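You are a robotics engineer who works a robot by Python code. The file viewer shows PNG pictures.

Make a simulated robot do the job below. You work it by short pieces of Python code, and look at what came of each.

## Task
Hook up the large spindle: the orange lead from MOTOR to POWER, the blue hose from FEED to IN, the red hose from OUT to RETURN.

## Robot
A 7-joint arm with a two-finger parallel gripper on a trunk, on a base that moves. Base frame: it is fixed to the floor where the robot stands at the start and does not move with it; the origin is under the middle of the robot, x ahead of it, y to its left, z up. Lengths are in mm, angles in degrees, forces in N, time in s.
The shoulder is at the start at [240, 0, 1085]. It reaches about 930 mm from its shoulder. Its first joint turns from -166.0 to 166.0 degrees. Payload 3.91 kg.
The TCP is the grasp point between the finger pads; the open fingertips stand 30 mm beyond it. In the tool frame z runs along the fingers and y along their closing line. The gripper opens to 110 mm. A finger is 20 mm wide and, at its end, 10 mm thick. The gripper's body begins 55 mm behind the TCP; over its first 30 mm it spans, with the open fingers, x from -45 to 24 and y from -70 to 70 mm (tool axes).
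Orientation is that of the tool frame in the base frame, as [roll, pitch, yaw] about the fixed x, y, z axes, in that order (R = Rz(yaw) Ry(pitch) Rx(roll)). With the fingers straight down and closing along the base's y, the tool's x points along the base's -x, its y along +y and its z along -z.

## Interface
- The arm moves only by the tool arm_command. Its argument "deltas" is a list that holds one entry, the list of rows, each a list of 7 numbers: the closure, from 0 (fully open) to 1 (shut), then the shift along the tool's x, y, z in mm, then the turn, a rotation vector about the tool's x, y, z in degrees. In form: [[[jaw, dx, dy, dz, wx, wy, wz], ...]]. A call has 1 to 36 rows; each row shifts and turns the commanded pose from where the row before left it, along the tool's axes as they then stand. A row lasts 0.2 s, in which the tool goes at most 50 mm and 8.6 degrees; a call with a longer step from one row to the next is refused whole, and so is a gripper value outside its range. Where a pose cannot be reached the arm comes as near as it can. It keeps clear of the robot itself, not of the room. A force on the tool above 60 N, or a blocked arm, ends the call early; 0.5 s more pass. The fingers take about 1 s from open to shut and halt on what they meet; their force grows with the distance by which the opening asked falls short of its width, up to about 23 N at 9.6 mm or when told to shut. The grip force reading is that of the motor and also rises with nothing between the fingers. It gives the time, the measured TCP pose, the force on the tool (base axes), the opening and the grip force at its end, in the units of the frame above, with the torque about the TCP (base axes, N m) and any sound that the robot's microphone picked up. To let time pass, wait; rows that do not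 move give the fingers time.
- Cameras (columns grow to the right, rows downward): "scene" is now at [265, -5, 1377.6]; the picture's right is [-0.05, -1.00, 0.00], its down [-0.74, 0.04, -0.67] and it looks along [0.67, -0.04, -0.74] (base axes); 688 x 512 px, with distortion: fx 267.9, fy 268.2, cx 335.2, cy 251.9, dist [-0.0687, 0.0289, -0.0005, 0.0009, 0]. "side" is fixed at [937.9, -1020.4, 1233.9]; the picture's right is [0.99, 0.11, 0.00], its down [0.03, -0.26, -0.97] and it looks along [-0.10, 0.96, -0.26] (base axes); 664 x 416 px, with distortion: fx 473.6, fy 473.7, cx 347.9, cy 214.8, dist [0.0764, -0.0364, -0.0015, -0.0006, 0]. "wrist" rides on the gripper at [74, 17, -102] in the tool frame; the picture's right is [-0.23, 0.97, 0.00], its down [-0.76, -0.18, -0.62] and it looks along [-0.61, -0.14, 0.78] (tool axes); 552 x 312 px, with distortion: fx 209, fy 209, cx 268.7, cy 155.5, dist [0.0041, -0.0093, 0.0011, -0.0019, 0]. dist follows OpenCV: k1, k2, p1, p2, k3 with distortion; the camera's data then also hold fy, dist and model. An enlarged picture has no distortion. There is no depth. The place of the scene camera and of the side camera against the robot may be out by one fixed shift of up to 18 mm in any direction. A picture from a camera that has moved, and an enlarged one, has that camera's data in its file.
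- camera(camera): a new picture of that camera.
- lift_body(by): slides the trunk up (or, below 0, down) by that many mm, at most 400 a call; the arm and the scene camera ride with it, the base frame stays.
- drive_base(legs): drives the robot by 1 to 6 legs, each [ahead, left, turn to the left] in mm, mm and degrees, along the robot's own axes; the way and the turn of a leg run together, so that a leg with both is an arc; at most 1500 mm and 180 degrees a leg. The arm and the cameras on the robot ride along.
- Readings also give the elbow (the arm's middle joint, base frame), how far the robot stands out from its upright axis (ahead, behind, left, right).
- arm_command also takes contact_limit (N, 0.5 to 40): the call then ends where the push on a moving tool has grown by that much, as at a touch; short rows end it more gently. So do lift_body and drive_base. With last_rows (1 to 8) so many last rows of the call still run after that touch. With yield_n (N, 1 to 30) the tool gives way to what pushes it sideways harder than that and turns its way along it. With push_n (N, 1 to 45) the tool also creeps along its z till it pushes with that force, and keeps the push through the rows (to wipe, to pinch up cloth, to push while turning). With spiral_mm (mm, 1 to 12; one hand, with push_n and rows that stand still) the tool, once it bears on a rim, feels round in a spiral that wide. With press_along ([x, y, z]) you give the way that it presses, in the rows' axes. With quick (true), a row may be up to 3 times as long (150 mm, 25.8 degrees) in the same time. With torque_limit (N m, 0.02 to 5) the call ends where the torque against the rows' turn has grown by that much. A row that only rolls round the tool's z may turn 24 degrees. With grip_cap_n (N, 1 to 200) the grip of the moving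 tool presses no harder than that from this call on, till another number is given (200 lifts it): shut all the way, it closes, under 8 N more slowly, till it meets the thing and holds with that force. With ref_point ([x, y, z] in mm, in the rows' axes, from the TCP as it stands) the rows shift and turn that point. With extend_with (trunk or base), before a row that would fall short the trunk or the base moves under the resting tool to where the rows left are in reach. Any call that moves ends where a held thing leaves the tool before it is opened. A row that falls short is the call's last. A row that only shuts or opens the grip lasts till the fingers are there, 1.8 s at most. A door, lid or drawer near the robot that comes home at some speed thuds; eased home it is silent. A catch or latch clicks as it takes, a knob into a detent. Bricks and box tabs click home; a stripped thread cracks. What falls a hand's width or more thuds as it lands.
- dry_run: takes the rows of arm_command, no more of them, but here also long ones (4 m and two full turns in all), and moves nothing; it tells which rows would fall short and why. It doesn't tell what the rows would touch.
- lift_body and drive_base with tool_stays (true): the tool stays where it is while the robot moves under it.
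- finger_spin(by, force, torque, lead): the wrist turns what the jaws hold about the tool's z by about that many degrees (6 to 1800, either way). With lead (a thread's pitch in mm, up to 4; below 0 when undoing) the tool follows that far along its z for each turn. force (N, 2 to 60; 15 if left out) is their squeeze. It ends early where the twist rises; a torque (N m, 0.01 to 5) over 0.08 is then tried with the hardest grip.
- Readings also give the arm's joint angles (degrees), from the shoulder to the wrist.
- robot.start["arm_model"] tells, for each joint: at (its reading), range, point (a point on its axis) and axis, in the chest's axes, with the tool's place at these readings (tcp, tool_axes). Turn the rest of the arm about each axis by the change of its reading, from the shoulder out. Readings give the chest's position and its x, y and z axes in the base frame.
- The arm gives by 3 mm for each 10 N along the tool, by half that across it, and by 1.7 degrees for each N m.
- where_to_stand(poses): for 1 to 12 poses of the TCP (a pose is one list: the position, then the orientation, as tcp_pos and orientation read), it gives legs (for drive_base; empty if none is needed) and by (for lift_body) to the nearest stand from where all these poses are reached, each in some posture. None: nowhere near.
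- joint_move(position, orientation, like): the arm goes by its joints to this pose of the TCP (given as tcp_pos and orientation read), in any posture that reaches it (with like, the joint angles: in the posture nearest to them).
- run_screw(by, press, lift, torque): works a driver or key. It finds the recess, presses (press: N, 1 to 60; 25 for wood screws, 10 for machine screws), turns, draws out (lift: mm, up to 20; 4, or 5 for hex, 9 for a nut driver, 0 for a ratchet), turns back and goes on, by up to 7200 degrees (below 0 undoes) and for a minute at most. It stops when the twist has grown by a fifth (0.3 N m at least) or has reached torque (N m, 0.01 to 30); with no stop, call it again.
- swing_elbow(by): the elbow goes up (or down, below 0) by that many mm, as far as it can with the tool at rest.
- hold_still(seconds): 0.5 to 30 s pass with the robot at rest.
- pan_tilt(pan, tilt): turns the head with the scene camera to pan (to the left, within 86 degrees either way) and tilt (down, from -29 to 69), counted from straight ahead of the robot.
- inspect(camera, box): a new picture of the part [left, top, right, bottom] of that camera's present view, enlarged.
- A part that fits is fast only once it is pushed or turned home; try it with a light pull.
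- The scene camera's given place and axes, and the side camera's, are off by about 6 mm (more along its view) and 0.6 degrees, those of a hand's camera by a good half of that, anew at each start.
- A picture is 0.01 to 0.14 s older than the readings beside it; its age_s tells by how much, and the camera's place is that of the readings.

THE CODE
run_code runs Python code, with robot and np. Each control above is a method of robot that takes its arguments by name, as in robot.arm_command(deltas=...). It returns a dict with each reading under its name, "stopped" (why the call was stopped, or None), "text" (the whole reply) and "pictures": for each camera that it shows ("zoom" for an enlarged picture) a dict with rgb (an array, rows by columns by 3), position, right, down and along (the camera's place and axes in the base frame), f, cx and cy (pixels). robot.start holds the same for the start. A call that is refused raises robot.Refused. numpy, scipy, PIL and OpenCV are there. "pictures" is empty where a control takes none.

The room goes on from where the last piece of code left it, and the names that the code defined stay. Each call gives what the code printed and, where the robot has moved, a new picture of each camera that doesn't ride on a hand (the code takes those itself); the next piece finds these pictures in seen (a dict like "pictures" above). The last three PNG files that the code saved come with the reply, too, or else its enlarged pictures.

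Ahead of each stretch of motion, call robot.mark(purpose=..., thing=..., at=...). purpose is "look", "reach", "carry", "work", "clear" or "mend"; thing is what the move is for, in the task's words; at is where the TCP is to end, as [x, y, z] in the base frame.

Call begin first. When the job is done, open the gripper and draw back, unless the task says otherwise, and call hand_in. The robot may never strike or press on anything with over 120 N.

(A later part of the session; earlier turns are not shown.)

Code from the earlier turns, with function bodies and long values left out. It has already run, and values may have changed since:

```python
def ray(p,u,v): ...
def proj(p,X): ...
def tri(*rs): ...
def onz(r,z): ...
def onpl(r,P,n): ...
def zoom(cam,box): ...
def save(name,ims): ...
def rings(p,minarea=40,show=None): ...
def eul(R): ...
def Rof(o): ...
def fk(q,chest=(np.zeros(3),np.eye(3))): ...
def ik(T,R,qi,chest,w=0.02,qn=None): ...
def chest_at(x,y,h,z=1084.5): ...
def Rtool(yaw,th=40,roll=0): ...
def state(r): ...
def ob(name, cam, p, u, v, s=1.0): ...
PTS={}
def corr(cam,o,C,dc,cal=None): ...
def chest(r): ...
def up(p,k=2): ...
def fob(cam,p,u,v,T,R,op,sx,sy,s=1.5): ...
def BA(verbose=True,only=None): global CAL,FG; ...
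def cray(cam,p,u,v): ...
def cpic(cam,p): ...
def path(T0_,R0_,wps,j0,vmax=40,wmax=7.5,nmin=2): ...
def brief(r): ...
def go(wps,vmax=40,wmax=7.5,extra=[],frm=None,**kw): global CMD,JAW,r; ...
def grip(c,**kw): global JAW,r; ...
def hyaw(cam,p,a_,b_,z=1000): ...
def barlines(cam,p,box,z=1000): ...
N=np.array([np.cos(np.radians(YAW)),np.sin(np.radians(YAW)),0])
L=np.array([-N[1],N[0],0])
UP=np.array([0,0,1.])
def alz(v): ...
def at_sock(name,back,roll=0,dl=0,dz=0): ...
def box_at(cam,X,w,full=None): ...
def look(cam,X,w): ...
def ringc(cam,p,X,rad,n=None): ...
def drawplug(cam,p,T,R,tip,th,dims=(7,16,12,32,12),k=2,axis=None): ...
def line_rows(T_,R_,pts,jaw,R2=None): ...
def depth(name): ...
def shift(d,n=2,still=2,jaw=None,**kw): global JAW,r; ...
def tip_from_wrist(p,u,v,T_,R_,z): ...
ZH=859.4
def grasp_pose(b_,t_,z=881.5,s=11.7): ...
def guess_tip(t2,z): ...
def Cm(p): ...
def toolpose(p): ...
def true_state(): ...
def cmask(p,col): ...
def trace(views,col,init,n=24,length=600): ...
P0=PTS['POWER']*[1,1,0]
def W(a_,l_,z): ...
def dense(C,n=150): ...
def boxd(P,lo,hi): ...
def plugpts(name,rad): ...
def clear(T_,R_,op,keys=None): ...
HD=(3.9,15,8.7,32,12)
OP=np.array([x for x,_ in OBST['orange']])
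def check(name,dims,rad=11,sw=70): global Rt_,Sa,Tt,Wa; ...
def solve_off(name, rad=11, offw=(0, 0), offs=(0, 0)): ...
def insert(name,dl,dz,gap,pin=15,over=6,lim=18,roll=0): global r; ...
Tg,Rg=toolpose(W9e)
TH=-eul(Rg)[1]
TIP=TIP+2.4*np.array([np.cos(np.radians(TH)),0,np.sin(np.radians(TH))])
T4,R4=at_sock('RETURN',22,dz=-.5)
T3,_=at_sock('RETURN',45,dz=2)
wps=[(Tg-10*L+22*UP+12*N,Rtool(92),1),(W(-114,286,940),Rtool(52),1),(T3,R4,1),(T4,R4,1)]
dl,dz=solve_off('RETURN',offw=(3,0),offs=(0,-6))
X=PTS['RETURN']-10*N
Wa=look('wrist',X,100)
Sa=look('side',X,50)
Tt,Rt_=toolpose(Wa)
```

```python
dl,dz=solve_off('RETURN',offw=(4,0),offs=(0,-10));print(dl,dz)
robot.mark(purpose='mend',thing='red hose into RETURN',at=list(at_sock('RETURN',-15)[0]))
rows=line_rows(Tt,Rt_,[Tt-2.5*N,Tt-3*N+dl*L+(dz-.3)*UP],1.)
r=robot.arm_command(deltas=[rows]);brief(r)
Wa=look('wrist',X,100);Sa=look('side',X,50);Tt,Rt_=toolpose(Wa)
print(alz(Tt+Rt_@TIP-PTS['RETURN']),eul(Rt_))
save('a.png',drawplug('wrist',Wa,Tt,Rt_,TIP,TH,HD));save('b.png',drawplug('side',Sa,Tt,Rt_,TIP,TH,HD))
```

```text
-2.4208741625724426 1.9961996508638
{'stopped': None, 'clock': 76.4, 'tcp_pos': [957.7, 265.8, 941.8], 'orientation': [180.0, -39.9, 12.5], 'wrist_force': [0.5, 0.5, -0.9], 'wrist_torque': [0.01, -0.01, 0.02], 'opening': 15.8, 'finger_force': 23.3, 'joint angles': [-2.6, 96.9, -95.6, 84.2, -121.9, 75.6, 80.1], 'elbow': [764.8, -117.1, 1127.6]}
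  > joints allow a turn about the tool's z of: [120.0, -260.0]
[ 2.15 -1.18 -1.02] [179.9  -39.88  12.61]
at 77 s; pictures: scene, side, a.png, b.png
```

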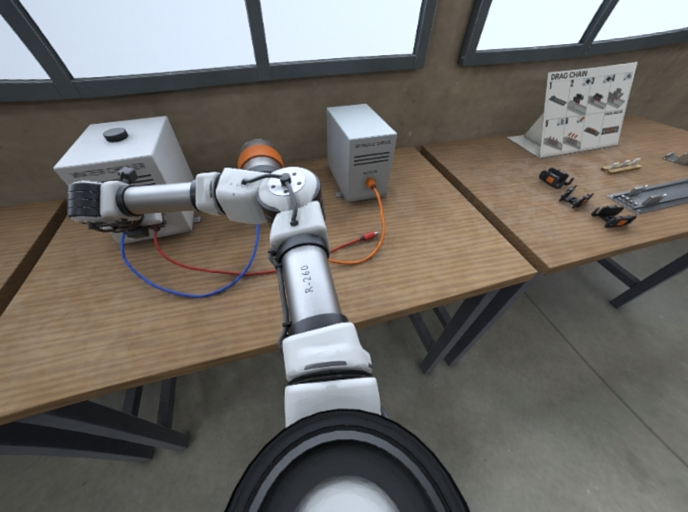

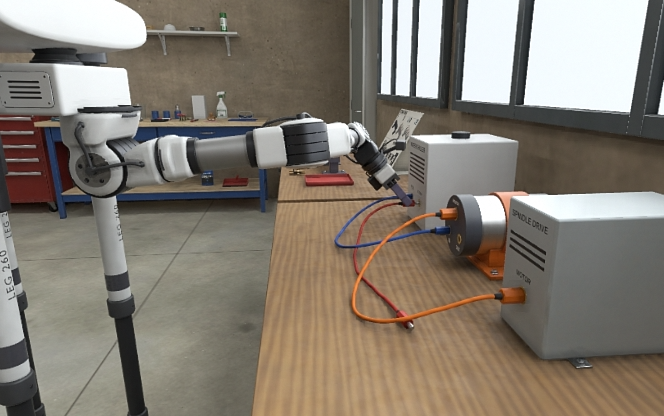

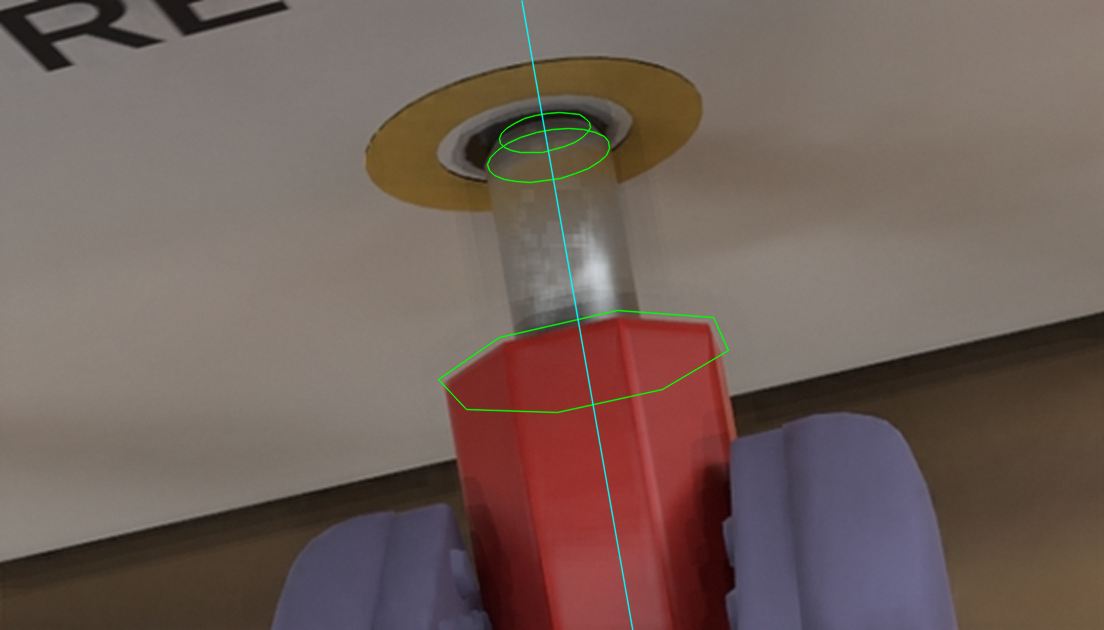

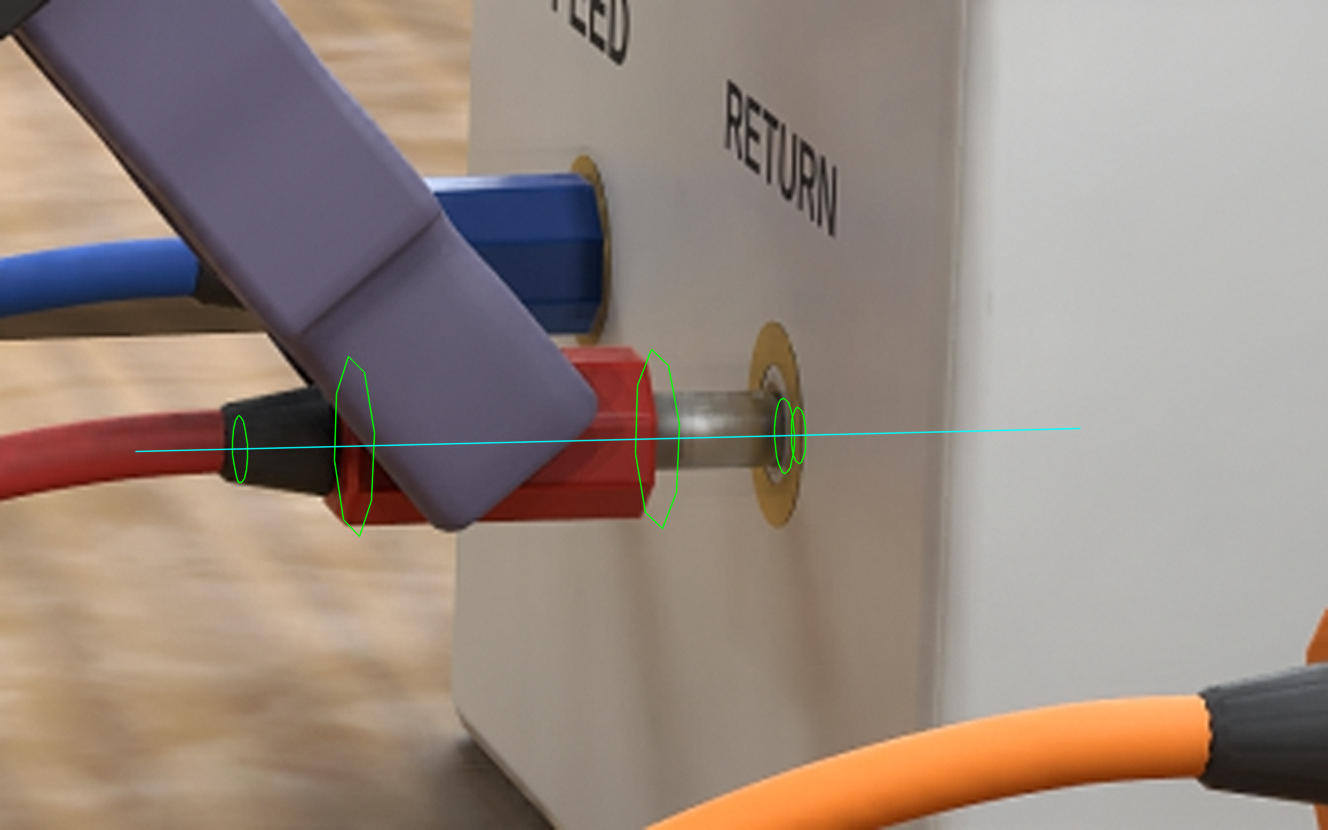

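```python
robot.mark(purpose='work',thing='red hose into RETURN',at=list(at_sock('RETURN',-15)[0]))
rows=line_rows(Tt,Rt_,[Tt+.6*L+.2*UP+s*N for s in np.linspace(2,22,7)],1.)
r=robot.arm_command(deltas=[rows],contact_limit=18);brief(r)
T_,R_=true_state();print(alz(T_+R_@TIP-PTS['RETURN']),alz(np.array(r['wrist_force'])))
Wa=look('wrist',X,150);Sa=look('side',X,70)
save('a.png',[Wa,Sa])
```

```text
{'stopped': None, 'clock': 78.5, 'tcp_pos': [970.9, 270.5, 942.5], 'orientation': [179.6, -39.1, 12.5], 'wrist_force': [-15.4, -8.4, -0.5], 'wrist_torque': [-0.19, 0.24, -0.12], 'opening': 15.8, 'finger_force': 22.9, 'joint angles': [-4.2, 96.5, -95.4, 79.6, -120.7, 74.8, 77.0], 'elbow': [765.8, -109.9, 1122.5]}
  > joints allow a turn about the tool's z of: [120.0, -250.0]
  > heard: snap
[16.01 -0.62 -1.06] [-16.87  -4.8   -0.5 ]
at 79 s; pictures: scene, side, a.png
```

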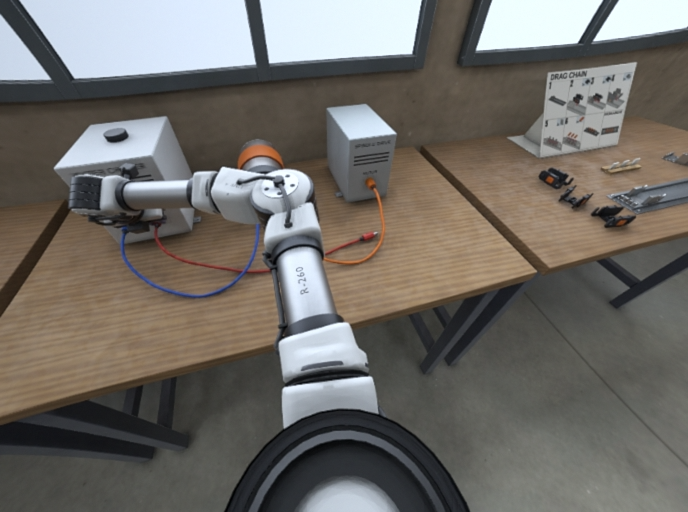

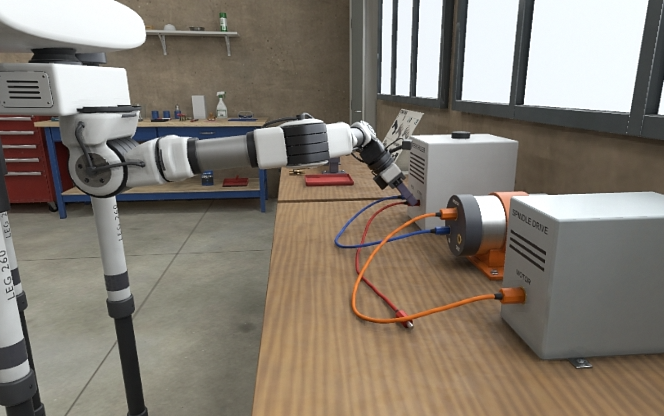

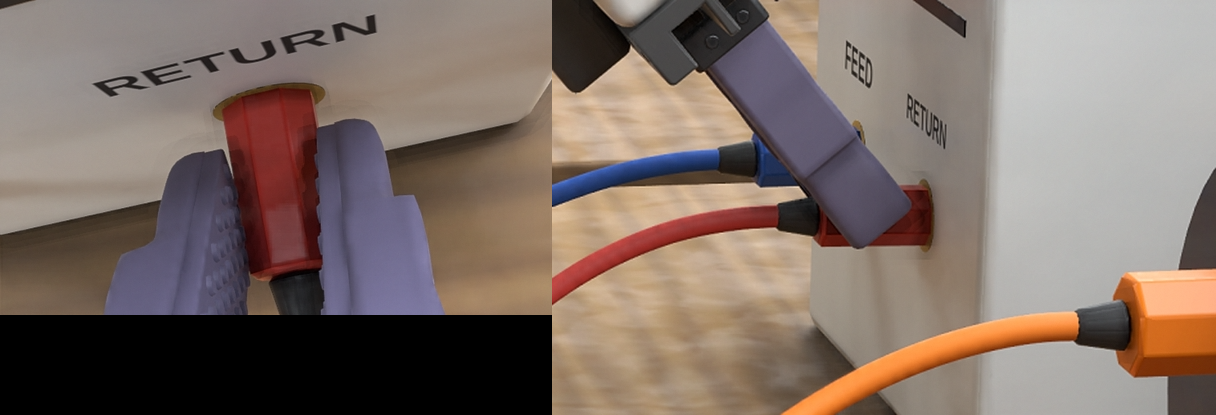

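```python
robot.mark(purpose='work',thing='red hose in RETURN, light pull',at=r['tcp_pos'])
shift(-8.5*N-.7*L,n=3);T_,R_=true_state();print(alz(T_+R_@TIP-PTS['RETURN']),alz(np.array(r['wrist_force'])))
X=onz(cray('scene',seen['scene'],369,236),ZH);print(X,alz(X-P0))
D1=look('scene',X,100);D2=look('side',X,100)
save('a.png',[D1,D2])
```

```text
{'stopped': None, 'clock': 79.6, 'tcp_pos': [971.2, 268.6, 942.5], 'orientation': [-179.8, -40.0, 12.6], 'wrist_force': [3.4, 5.1, 0.0], 'wrist_torque': [0.12, -0.05, 0.24], 'opening': 15.8, 'finger_force': 23.0, 'joint angles': [-3.2, 96.5, -95.5, 81.2, -121.8, 74.1, 77.8], 'elbow': [766.2, -115.5, 1123.8]}
  > mean force: [2.97, 4.67, -0.35]
  > joints allow a turn about the tool's z of: [120.0, -260.0]
[16.93 -0.78 -1.25] [4.44 4.23 0.  ]
[ 962.36 -288.01  859.4 ] [-167.18 -252.33  859.4 ]
at 80 s; pictures: scene, side, a.png
```

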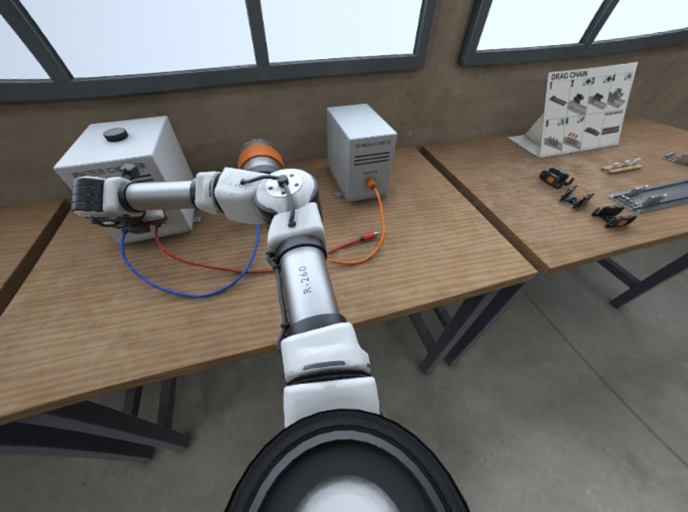

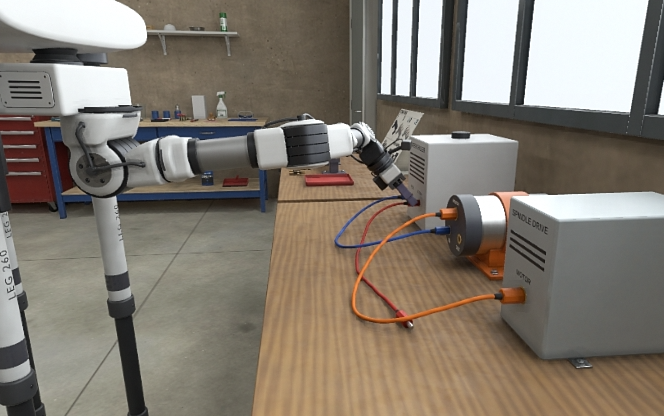

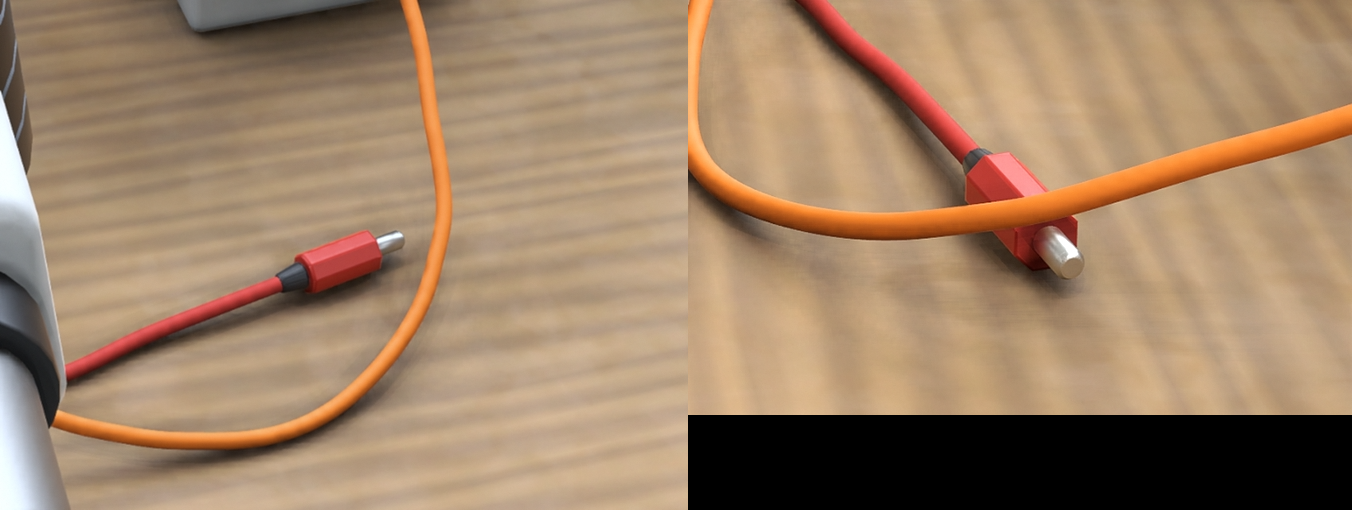

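```python
t_,e=tri(cray('scene',D1,401,238),cray('side',D2,1072-688,266));b_=onz(cray('scene',D1,279,283),ZH);print(t_,e,b_,np.linalg.norm(t_-b_),alz(b_-P0),alz(t_-P0))
T,R,yaw,ax=grasp_pose(b_,t_,z=882.6,s=11);print(yaw,clear(T,R,36))
Tc,Rc=true_state()
wps=[(Tc-55*Rc[:,2],Rc,.68),(W(-190,60,1050),Rtool(-28),.68),(T-70*R[:,2]+10*UP,R,.68)]
rows,pts=path(Tc,Rc,wps+[(T,R,.68)],.68);d=robot.dry_run(deltas=[rows])['text'];print(d)
q=np.array(r['joint angles']);mn=1e9
for p_,R_ in pts:
    q,e=ik(p_,R_,q,chest(r));c_=clear(p_,R_,35);print(alz(p_-P0).round(0),c_,np.round(q),alz(fk(q,chest(r))[2][3]-P0).round(0))
```

```text
[ 974.   -313.18  858.84] [0.1, 0.1] [ 950.14 -259.54  859.4 ] 58.71876286306431 [-172.83 -221.86  859.4 ] [-161.36 -279.45  858.84]
-66.02121534395951 {'orange': ('f+', 7.5), 'oplug': ('F-', 117.1), 'blue': ('wr', 155.0), 'bplug': ('wr', 175.6), 'tab': 2.9}
every row is in reach
[-42. 291. 953.] {'orange': ('body', 228.9), 'oplug': ('body', 223.3), 'blue': ('F-', 48.5), 'bplug': ('f-', 41.9), 'tab': 73.4} [  -3.   97.  -95.   82. -121.   75.   78.] [-321.  -40. 1128.]
[-64. 291. 979.] {'orange': ('body', 234.3), 'oplug': ('body', 232.4), 'blue': ('f-', 55.8), 'bplug': ('f-', 52.4), 'tab': 98.9} [  -2.  100.  -93.   87. -119.   78.   80.] [-324.  -48. 1144.]
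[-82. 282. 996.] {'orange': ('body', 237.9), 'oplug': ('body', 237.0), 'blue': ('f-', 74.1), 'bplug': ('f-', 74.2), 'tab': 116.3} [  -1.  102.  -92.   90. -118.   83.   85.] [-327.  -52. 1156.]
[-102.  260. 1011.] {'orange': ('f+', 225.8), 'oplug': ('f+', 220.8), 'blue': ('f-', 102.4), 'bplug': ('f-', 106.5), 'tab': 131.1} [   1.  104.  -91.   94. -117.   89.   91.] [-331.  -65. 1169.]
[-123.  227. 1024.] {'orange': ('f+', 196.0), 'oplug': ('f+', 196.5), 'blue': ('f-', 137.8), 'bplug': ('f-', 146.9), 'tab': 144.0} [   5.  105.  -89.   99. -115.   94.   97.] [-338.  -87. 1180.]
[-144.  187. 1034.] {'orange': ('f+', 164.7), 'oplug': ('f+', 173.6), 'blue': ('f+', 150.5), 'bplug': ('f+', 169.7), 'tab': 154.7} [  10.  107.  -87.  105. -112.   98.  102.] [-349. -115. 1189.]
[-163.  144. 1043.] {'orange': ('f+', 137.9), 'oplug': ('f+', 157.5), 'blue': ('f+', 131.5), 'bplug': ('f+', 162.6), 'tab': 163.0} [  16.  108.  -85.  110. -110.  102.  107.] [-362. -146. 1196.]
[-178.  101. 1048.] {'orange': ('f+', 120.6), 'oplug': ('f+', 150.1), 'blue': ('f+', 125.3), 'bplug': ('f-', 159.7), 'tab': 168.3} [  21.  108.  -83.  114. -108.  105.  110.] [-378. -175. 1201.]
[-189.   63. 1050.] {'orange': ('f+', 112.1), 'oplug': ('f-', 136.8), 'blue': ('f-', 123.2), 'bplug': ('f-', 153.1), 'tab': 170.3} [  26.  108.  -82.  117. -106.  107.  114.] [-393. -199. 1202.]
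[-195.   26. 1047.] {'orange': ('f-', 95.5), 'oplug': ('f-', 126.4), 'blue': ('f-', 117.8), 'bplug': ('f-', 150.8), 'tab': 167.5} [  30.  108.  -82.  118. -105.  109.  116.] [-407. -221. 1201.]
[-197.  -13. 1038.] {'orange': ('f-', 77.2), 'oplug': ('f-', 122.5), 'blue': ('f-', 118.9), 'bplug': ('f-', 150.7), 'tab': 158.8} [  35.  107.  -82.  119. -106.  109.  118.] [-423. -242. 1196.]
[-196.  -52. 1025.] {'orange': ('f-', 70.2), 'oplug': ('f-', 128.4), 'blue': ('f-', 129.9), 'bplug': ('f-', 157.7), 'tab': 145.3} [  39.  106.  -84.  119. -107.  109.  119.] [-438. -261. 1188.]
[-193.  -92. 1008.] {'orange': ('f-', 78.3), 'oplug': ('body', 133.5), 'blue': ('body', 144.6), 'bplug': ('body', 166.7), 'tab': 128.0} [  42.  105.  -86.  117. -109.  108.  120.] [-451. -277. 1179.]
[-188. -129.  988.] {'orange': ('box', 85.5), 'oplug': ('body', 125.9), 'blue': ('body', 145.3), 'bplug': ('body', 162.8), 'tab': 108.1} [  45.  103.  -89.  115. -111.  108.  121.] [-462. -289. 1168.]
[-183. -162.  966.] {'orange': ('box', 78.1), 'oplug': ('body', 130.4), 'blue': ('box', 154.6), 'bplug': ('body', 168.8), 'tab': 86.5} [  46.  102.  -92.  112. -113.  107.  123.] [-468. -297. 1157.]
[-179. -191.  944.] {'orange': ('f+', 65.5), 'oplug': ('body', 133.6), 'blue': ('box', 160.3), 'bplug': ('body', 174.9), 'tab': 64.3} [  47.  100.  -95.  109. -115.  106.  124.] [-471. -303. 1144.]
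[-175. -215.  914.] {'orange': ('f+', 33.3), 'oplug': ('f-', 120.8), 'blue': ('wr', 160.9), 'bplug': ('body', 178.0), 'tab': 34.5} [  49.   98.  -98.  107. -118.  102.  123.] [-478. -310. 1130.]
[-172. -228.  891.] {'orange': ('f+', 11.5), 'oplug': ('f-', 117.4), 'blue': ('wr', 156.8), 'bplug': ('wr', 177.0), 'tab': 11.6} [  49.   97. -100.  106. -120.  100.  122.] [-480. -313. 1119.]
[-171. -233.  883.] {'orange': ('f+', 7.9), 'oplug': ('F-', 117.5), 'blue': ('wr', 155.0), 'bplug': ('wr', 175.6), 'tab': 2.9} [  49.   96. -101.  105. -121.   99.  122.] [-481. -314. 1115.]
at 80 s; pictures: scene, side
```

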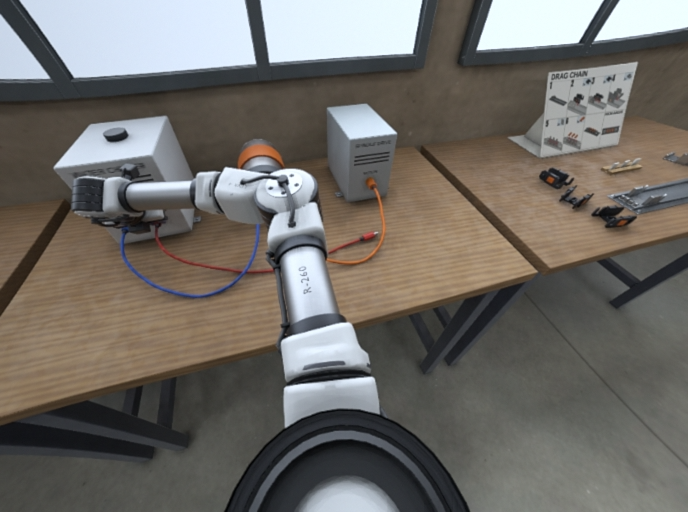

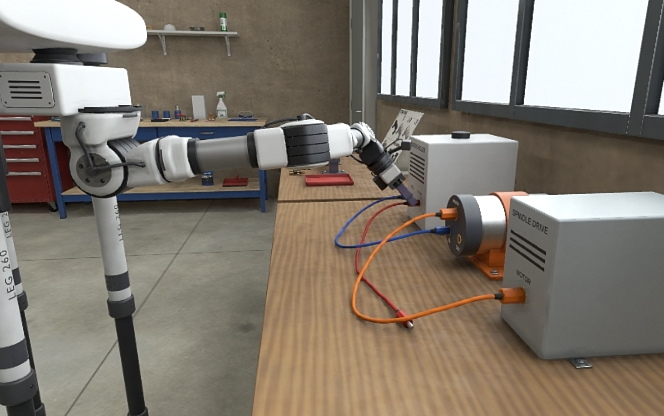

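```python
wps[1]=(W(-185,55,1025),Rtool(-28),.68)
robot.mark(purpose='clear',thing='red hose in RETURN',at=list(wps[0][0]))
grip(.68)
robot.mark(purpose='reach',thing='red hose, other plug',at=list(T))
go(wps,frm=true_state())
Wa=look('wrist',(b_+t_)/2,130);Sa=look('scene',PTS['RETURN']-15*N+30*L,105)
save('a.png',up(Wa));save('b.png',Sa)
```

```text
{'stopped': None, 'clock': 80.8, 'tcp_pos': [970.9, 267.5, 943.7], 'orientation': [-179.8, -39.9, 12.9], 'wrist_force': [0.8, 0.0, -0.4], 'wrist_torque': [-0.01, 0.0, 0.04], 'opening': 35.4, 'finger_force': 0.1, 'joint angles': [-3.1, 96.5, -95.4, 81.2, -121.6, 74.0, 77.6], 'elbow': [767.1, -115.8, 1123.0]}
  > mean force: [0.0, 0.73, -0.57]
  > joints allow a turn about the tool's z of: [120.0, -260.0]
{'stopped': None, 'clock': 84.6, 'tcp_pos': [931.1, -229.3, 948.2], 'orientation': [179.6, -40.1, -66.1], 'wrist_force': [-0.3, 0.3, 0.4], 'wrist_torque': [0.04, 0.01, -0.02], 'opening': 35.4, 'finger_force': 0.0, 'joint angles': [46.3, 106.8, -99.3, 109.7, -108.7, 100.8, 127.2], 'elbow': [671.6, -391.6, 1184.6]}
  > joints allow a turn about the tool's z of: [50.0, -300.0]
rows 17 err [-5.22 -0.82  1.98] [-0.22  0.24 -0.34]
at 85 s; pictures: scene, side, a.png, b.png
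```

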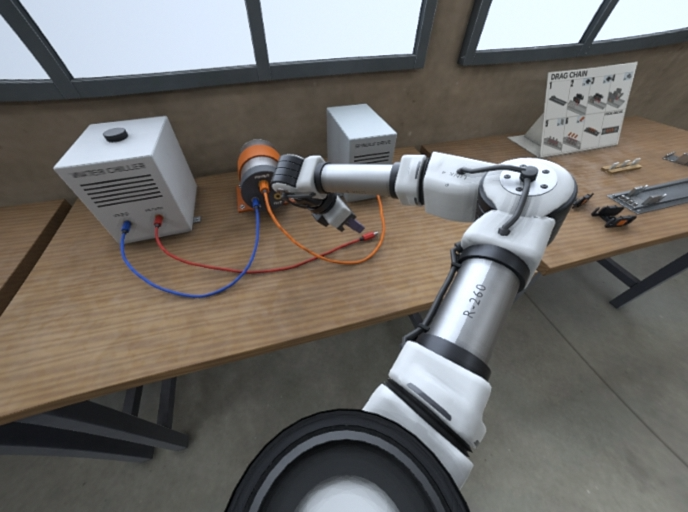

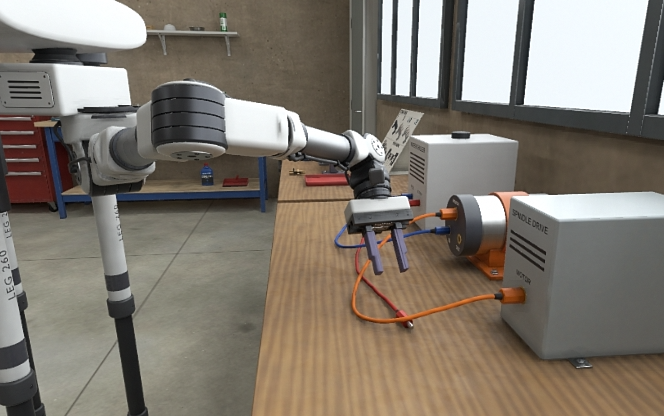

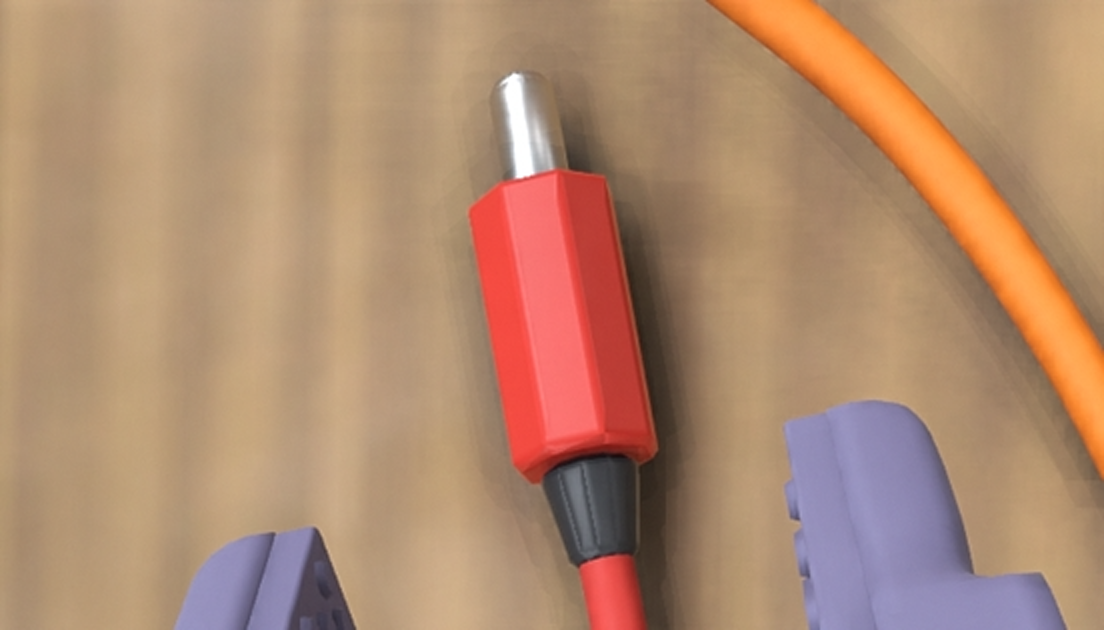

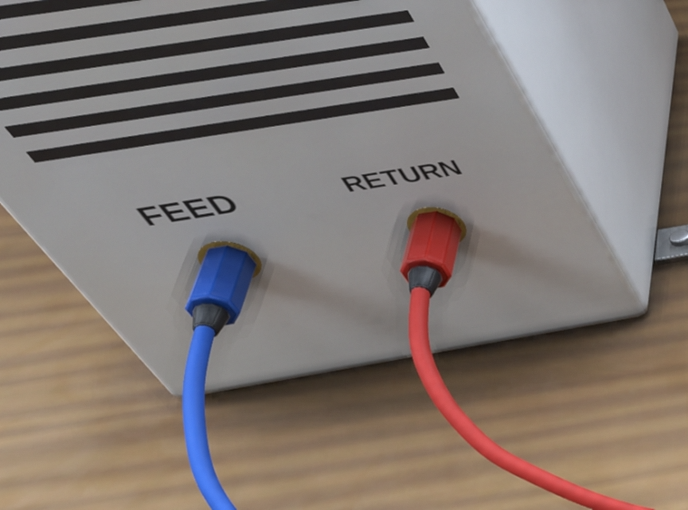

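```python
b2=onz(cray('wrist',Wa,607/2-.25,563/2-.25),ZH);t2=onz(cray('wrist',Wa,518/2-.25,83/2-.25),ZH)
print(b2,t2,np.linalg.norm(t2-b2),b_,t_,true_state()[0])
T,R,yaw,ax=grasp_pose((b2+b_)/2,(t2+t_)/2,z=882.8,s=11);print(T,yaw)
go([(T-28*R[:,2]+2*UP,R,.69),(T,R,.69)],vmax=25,frm=true_state())
print(true_state()[0]-T)
W8=zoom('wrist',[190,65,370,167]);save('a.png',up(W8))
```

```text
[ 949.56 -259.4   859.4 ] [ 973.66 -313.18  859.4 ] 58.94173602419853 [ 950.14 -259.54  859.4 ] [ 974.   -313.18  858.84] [ 931.4  -229.48  947.7 ]
[ 954.33 -269.51  882.8 ] -65.94139682327112
{'stopped': None, 'clock': 86.0, 'tcp_pos': [952.2, -269.2, 882.5], 'orientation': [179.8, -39.8, -65.9], 'wrist_force': [0.4, -0.4, 0.4], 'wrist_torque': [0.0, -0.01, 0.03], 'opening': 34.6, 'finger_force': 0.1, 'joint angles': [47.6, 101.8, -106.1, 105.3, -116.1, 93.8, 124.8], 'elbow': [672.9, -409.2, 1147.9]}
  > joints allow a turn about the tool's z of: [60.0, -300.0]
rows 5 err [-2.13  0.31 -0.3 ] [ 0.12  0.22 -0.09]
[-0.75 -0.26 -0.76]
at 86 s; pictures: scene, side, a.png
```

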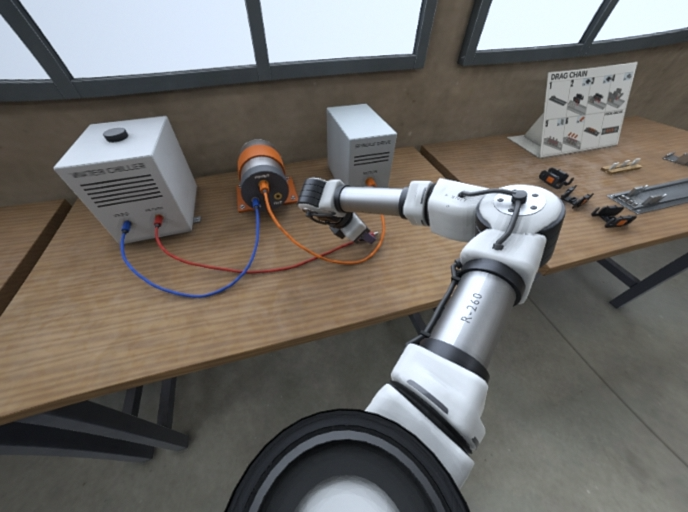

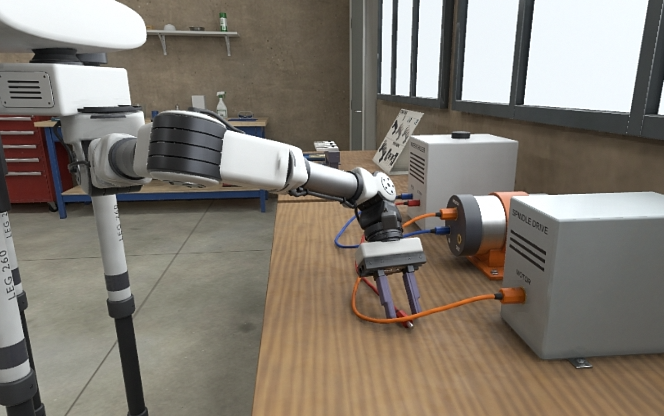

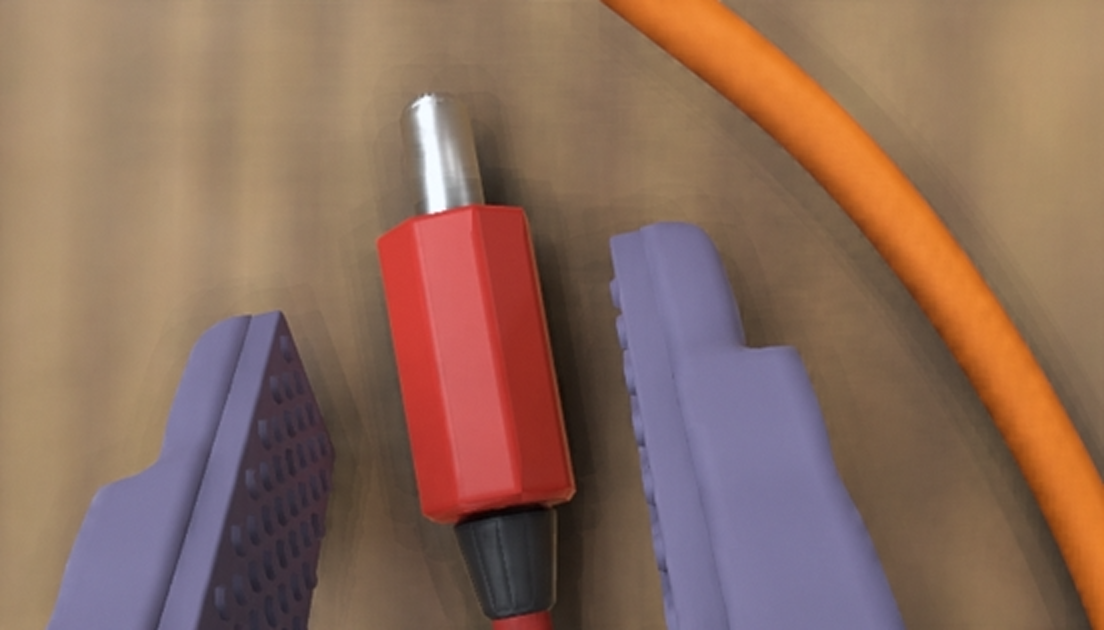

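```python
grip(1.)
W9f=zoom('wrist',[190,65,370,167]);Tg,Rg=toolpose(W9f)
TIP=guess_tip((t2+t_)/2+.2*ax,ZH);TIP[1]=0;TH=-eul(Rg)[1];print(TIP,TH)
save('a.png',drawplug('wrist',W9f,Tg,Rg,TIP,TH,HD))
RO=33
T4,R4=at_sock('OUT',22,RO);T3,_=at_sock('OUT',42,RO,dz=0,dl=-12)
wps=[(Tg+25*L+25*UP+6*N,Rtool(-60,40,3),1),(W(-128,-135,932),Rtool(-22,40,20),1),(T3,R4,1),(T4,R4,1)]
rows,pts=path(Tg,Rg,wps,1)
print(robot.dry_run(deltas=[rows])['text'])
q=np.array(r['joint angles'])
for p_,R_ in pts:
    q,e=ik(p_,R_,q,chest(r))
    print(alz(p_-P0).round(0),clear(p_,R_,16,['orange','oplug','bplug']),np.linalg.norm(OP-(p_+R_@TIP),axis=1).min().round(0),alz(p_+R_@TIP-P0).round(0),q.round(0),fk(q,chest(r))[2][3][2].round(0))
```

```text
{'stopped': None, 'clock': 86.8, 'tcp_pos': [952.2, -269.3, 882.5], 'orientation': [179.8, -39.8, -65.9], 'wrist_force': [1.3, -0.4, 0.3], 'wrist_torque': [-0.02, 0.02, -0.01], 'opening': 15.7, 'finger_force': 23.0, 'joint angles': [47.7, 101.8, -106.1, 105.4, -116.1, 93.8, 124.8], 'elbow': [672.9, -409.2, 1147.9]}
  > mean force: [-0.17, -0.19, 0.13]
  > joints allow a turn about the tool's z of: [60.0, -300.0]
[22.25  0.   48.32] 39.96515665269975
every row is in reach
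[-170. -224.  892.] {'orange': ('f+', 23.2), 'oplug': ('f-', 123.5), 'bplug': ('wr', 177.6), 'tab': 12.1} 27.0 [-158. -270.  869.] [  48.  103. -105.  107. -116.   93.  125.] 1154.0
[-165. -204.  909.] {'orange': ('f+', 47.6), 'oplug': ('f-', 126.1), 'bplug': ('body', 170.3), 'tab': 28.0} 47.0 [-148. -249.  886.] [  49.  104. -103.  110. -117.   91.  123.] 1163.0
[-159. -187.  916.] {'orange': ('box', 58.0), 'oplug': ('body', 132.9), 'bplug': ('body', 165.9), 'tab': 34.6} 69.0 [-136. -229.  893.] [  51.  104. -101.  113. -119.   87.  121.] 1165.0
[-152. -174.  922.] {'orange': ('box', 58.9), 'oplug': ('body', 129.3), 'bplug': ('body', 159.3), 'tab': 39.2} 88.0 [-124. -212.  898.] [  52.  104. -100.  116. -121.   82.  118.] 1164.0
[-145. -163.  926.] {'orange': ('box', 57.4), 'oplug': ('body', 123.9), 'bplug': ('body', 154.1), 'tab': 42.4} 105.0 [-111. -197.  903.] [  55.  103.  -98.  118. -124.   76.  114.] 1161.0
[-138. -152.  929.] {'orange': ('box', 55.6), 'oplug': ('body', 120.0), 'bplug': ('body', 150.6), 'tab': 44.8} 123.0 [ -99. -181.  906.] [  57.  102.  -98.  119. -126.   70.  110.] 1155.0
[-131. -140.  931.] {'orange': ('box', 53.1), 'oplug': ('body', 116.9), 'bplug': ('body', 147.4), 'tab': 46.8} 143.0 [ -88. -163.  909.] [  58.  101.  -97.  120. -127.   63.  106.] 1147.0
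[-124. -126.  934.] {'orange': ('box', 51.0), 'oplug': ('body', 113.5), 'bplug': ('f-', 144.2), 'tab': 48.8} 140.0 [ -78. -143.  912.] [  59.  100.  -96.  119. -126.   57.  100.] 1141.0
[-118. -111.  936.] {'orange': ('box', 49.9), 'oplug': ('f-', 106.0), 'bplug': ('f-', 126.1), 'tab': 50.8} 127.0 [ -70. -122.  914.] [  60.   99.  -96.  118. -122.   50.   93.] 1136.0
[-112.  -96.  938.] {'orange': ('box', 48.6), 'oplug': ('f-', 87.0), 'bplug': ('f-', 108.0), 'tab': 52.5} 110.0 [ -63. -100.  917.] [  60.   98.  -96.  116. -116.   44.   84.] 1131.0
[-104.  -80.  939.] {'orange': ('F-', 43.9), 'oplug': ('f-', 67.5), 'bplug': ('f-', 89.0), 'tab': 53.9} 90.0 [-55. -77. 919.] [  59.   97.  -96.  114. -109.   39.   73.] 1124.0
[-94. -62. 940.] {'orange': ('F-', 30.0), 'oplug': ('f-', 47.0), 'bplug': ('f-', 67.7), 'tab': 54.7} 69.0 [-45. -52. 921.] [ 58.  94. -94. 110. -99.  36.  60.] 1107.0
[-80. -49. 940.] {'orange': ('F-', 22.9), 'oplug': ('f-', 31.4), 'bplug': ('f-', 49.7), 'tab': 54.8} 60.0 [-32. -37. 921.] [ 55.  93. -94. 107. -96.  36.  56.] 1100.0
[-70. -44. 940.] {'orange': ('F-', 20.9), 'oplug': ('f-', 24.7), 'bplug': ('f-', 41.4), 'tab': 54.8} 60.0 [-22. -32. 921.] [ 53.  93. -94. 105. -96.  36.  55.] 1100.0
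at 87 s; pictures: scene, side, a.png
```

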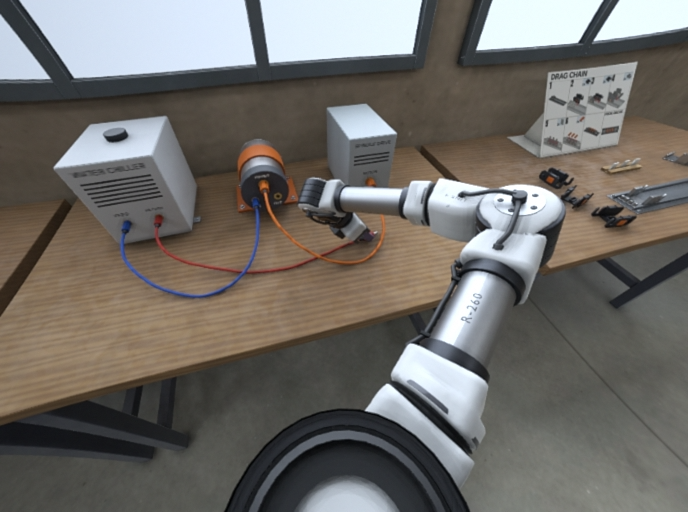

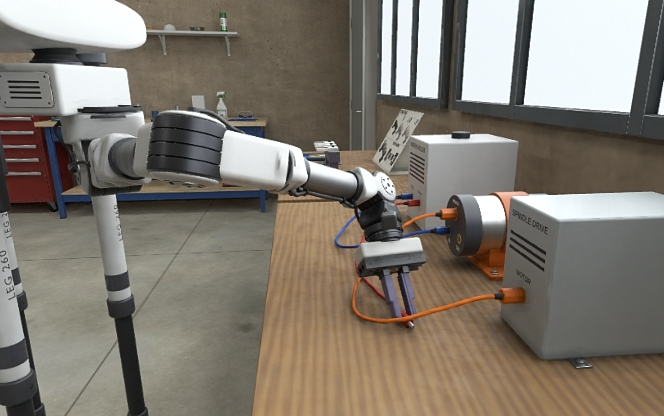

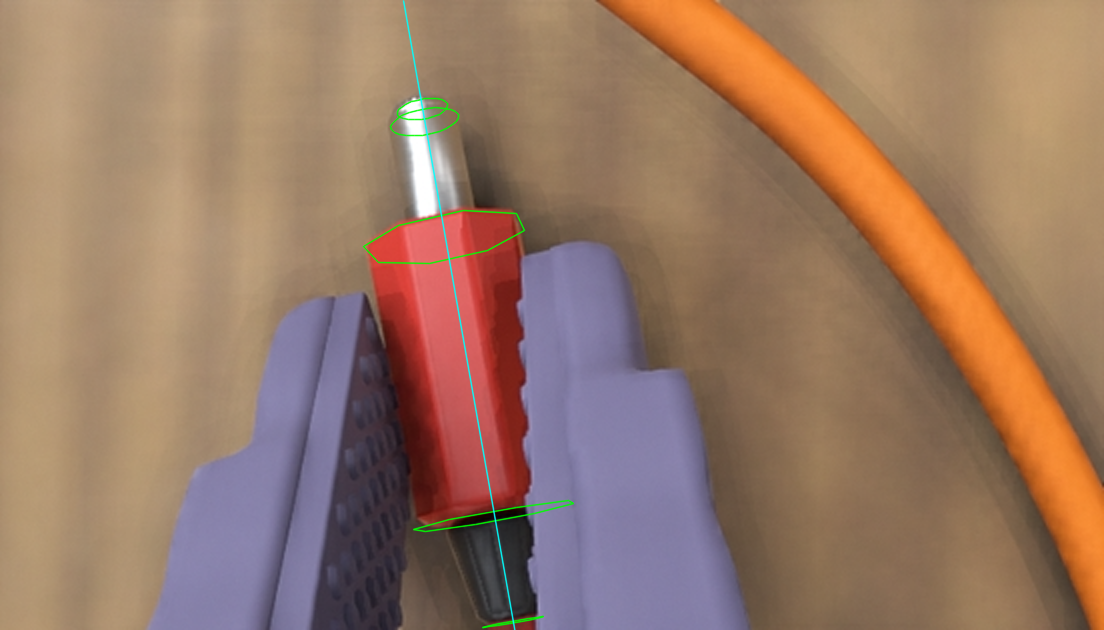

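```python
T4,R4=at_sock('OUT',13,RO);T35,_=at_sock('OUT',30,RO);T3,_=at_sock('OUT',44,RO,dz=0,dl=-12)
wps=[(Tg+25*L+25*UP+6*N,Rtool(-60,40,3),1),(W(-128,-135,932),Rtool(-22,40,20),1),(T3,R4,1),(T35,R4,1),(T4,R4,1)]
robot.mark(purpose='carry',thing='red hose to OUT',at=list(at_sock('OUT',-15,RO)[0]))
go(wps,frm=(Tg,Rg),vmax=30)
check('OUT',HD)
```

```text
{'stopped': None, 'clock': 90.2, 'tcp_pos': [1020.6, -61.1, 943.3], 'orientation': [-139.6, -32.5, -11.6], 'wrist_force': [0.6, 0.1, -1.0], 'wrist_torque': [0.0, -0.01, -0.06], 'opening': 15.7, 'finger_force': 23.2, 'joint angles': [51.9, 96.0, -96.2, 103.7, -92.2, 32.8, 54.0], 'elbow': [656.7, -428.2, 1115.8]}
  > joints allow a turn about the tool's z of: [120.0, -220.0]
rows 15 err [0.52 0.71 3.19] [0.12 0.07 0.28]
tip-socket [-12.14   1.13   3.51]
wrist (array([262.35,  92.72]), array([-0.59,  1.22, 10.87]))
side (array([446.88, 207.16]), array([-0.52, -0.13, 10.73]))
at 90 s; pictures: scene, side, a.png, b.png
```

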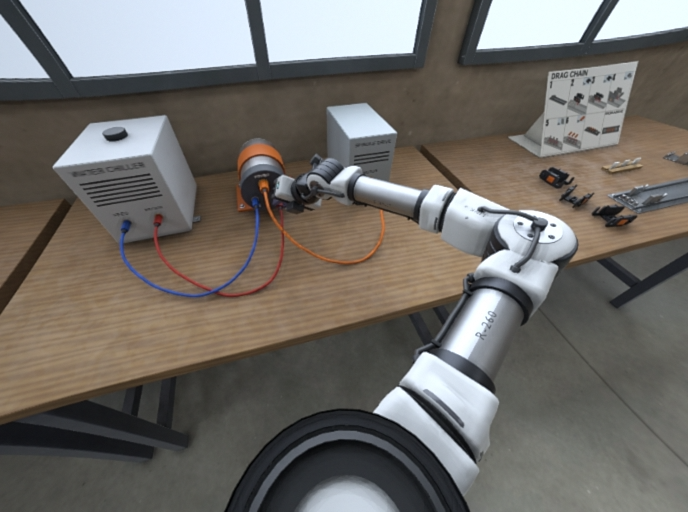

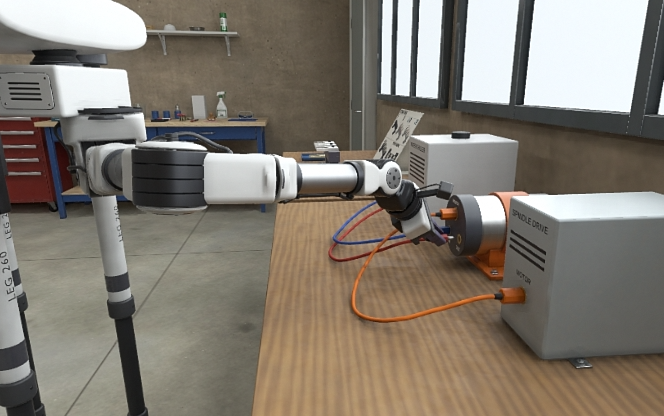

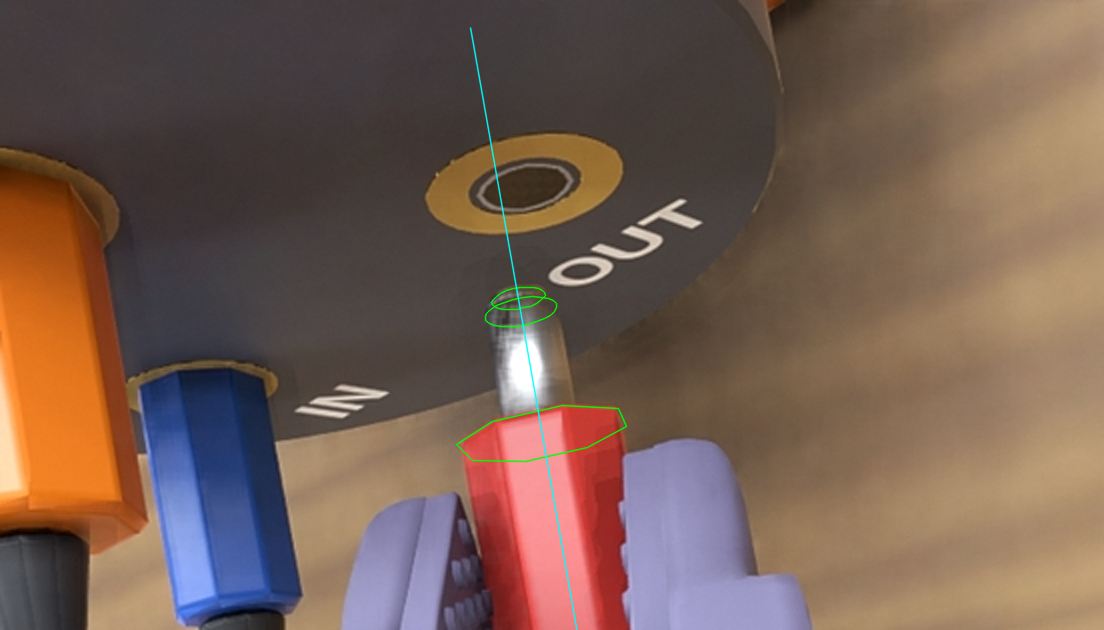

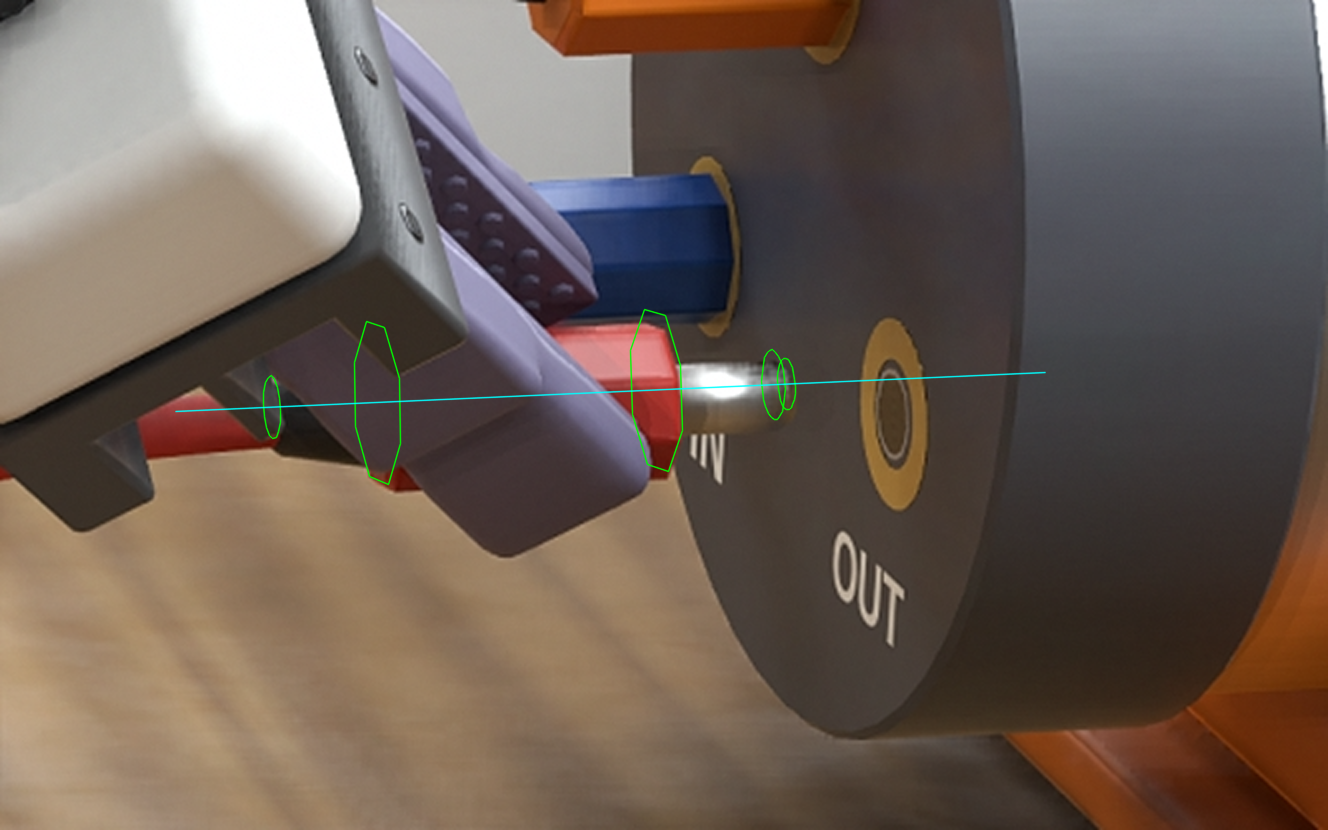

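```python
dl,dz=solve_off('OUT',offw=(3,0),offs=(0,12));print(dl,dz)
robot.mark(purpose='work',thing='red hose into OUT',at=list(at_sock('OUT',-15,RO)[0]))
c_=dl*L+dz*UP
rows=line_rows(Tt,Rt_,[Tt+3*N+.7*c_,Tt+6.5*N+c_,Tt+9.5*N+c_],1.)
r=robot.arm_command(deltas=[rows],contact_limit=8);brief(r)
X=PTS['OUT']-10*N
Wa=look('wrist',X,100);Sa=look('side',X,50);Tt,Rt_=toolpose(Wa)
print(alz(Tt+Rt_@TIP-PTS['OUT']))
save('a.png',drawplug('wrist',Wa,Tt,Rt_,TIP,TH,HD));save('b.png',drawplug('side',Sa,Tt,Rt_,TIP,TH,HD))
```

```text
-1.2447688458528023 -2.3576924534693084
{'stopped': None, 'clock': 91.5, 'tcp_pos': [1028.3, -59.3, 939.9], 'orientation': [-139.6, -32.5, -11.6], 'wrist_force': [0.0, -0.5, -0.3], 'wrist_torque': [0.0, -0.01, 0.01], 'opening': 15.7, 'finger_force': 23.1, 'joint angles': [50.8, 95.5, -96.2, 101.8, -91.6, 32.9, 52.8], 'elbow': [663.1, -423.5, 1111.3]}
  > joints allow a turn about the tool's z of: [120.0, -220.0]
[-2.13  1.11  0.99]
at 92 s; pictures: scene, side, a.png, b.png
```

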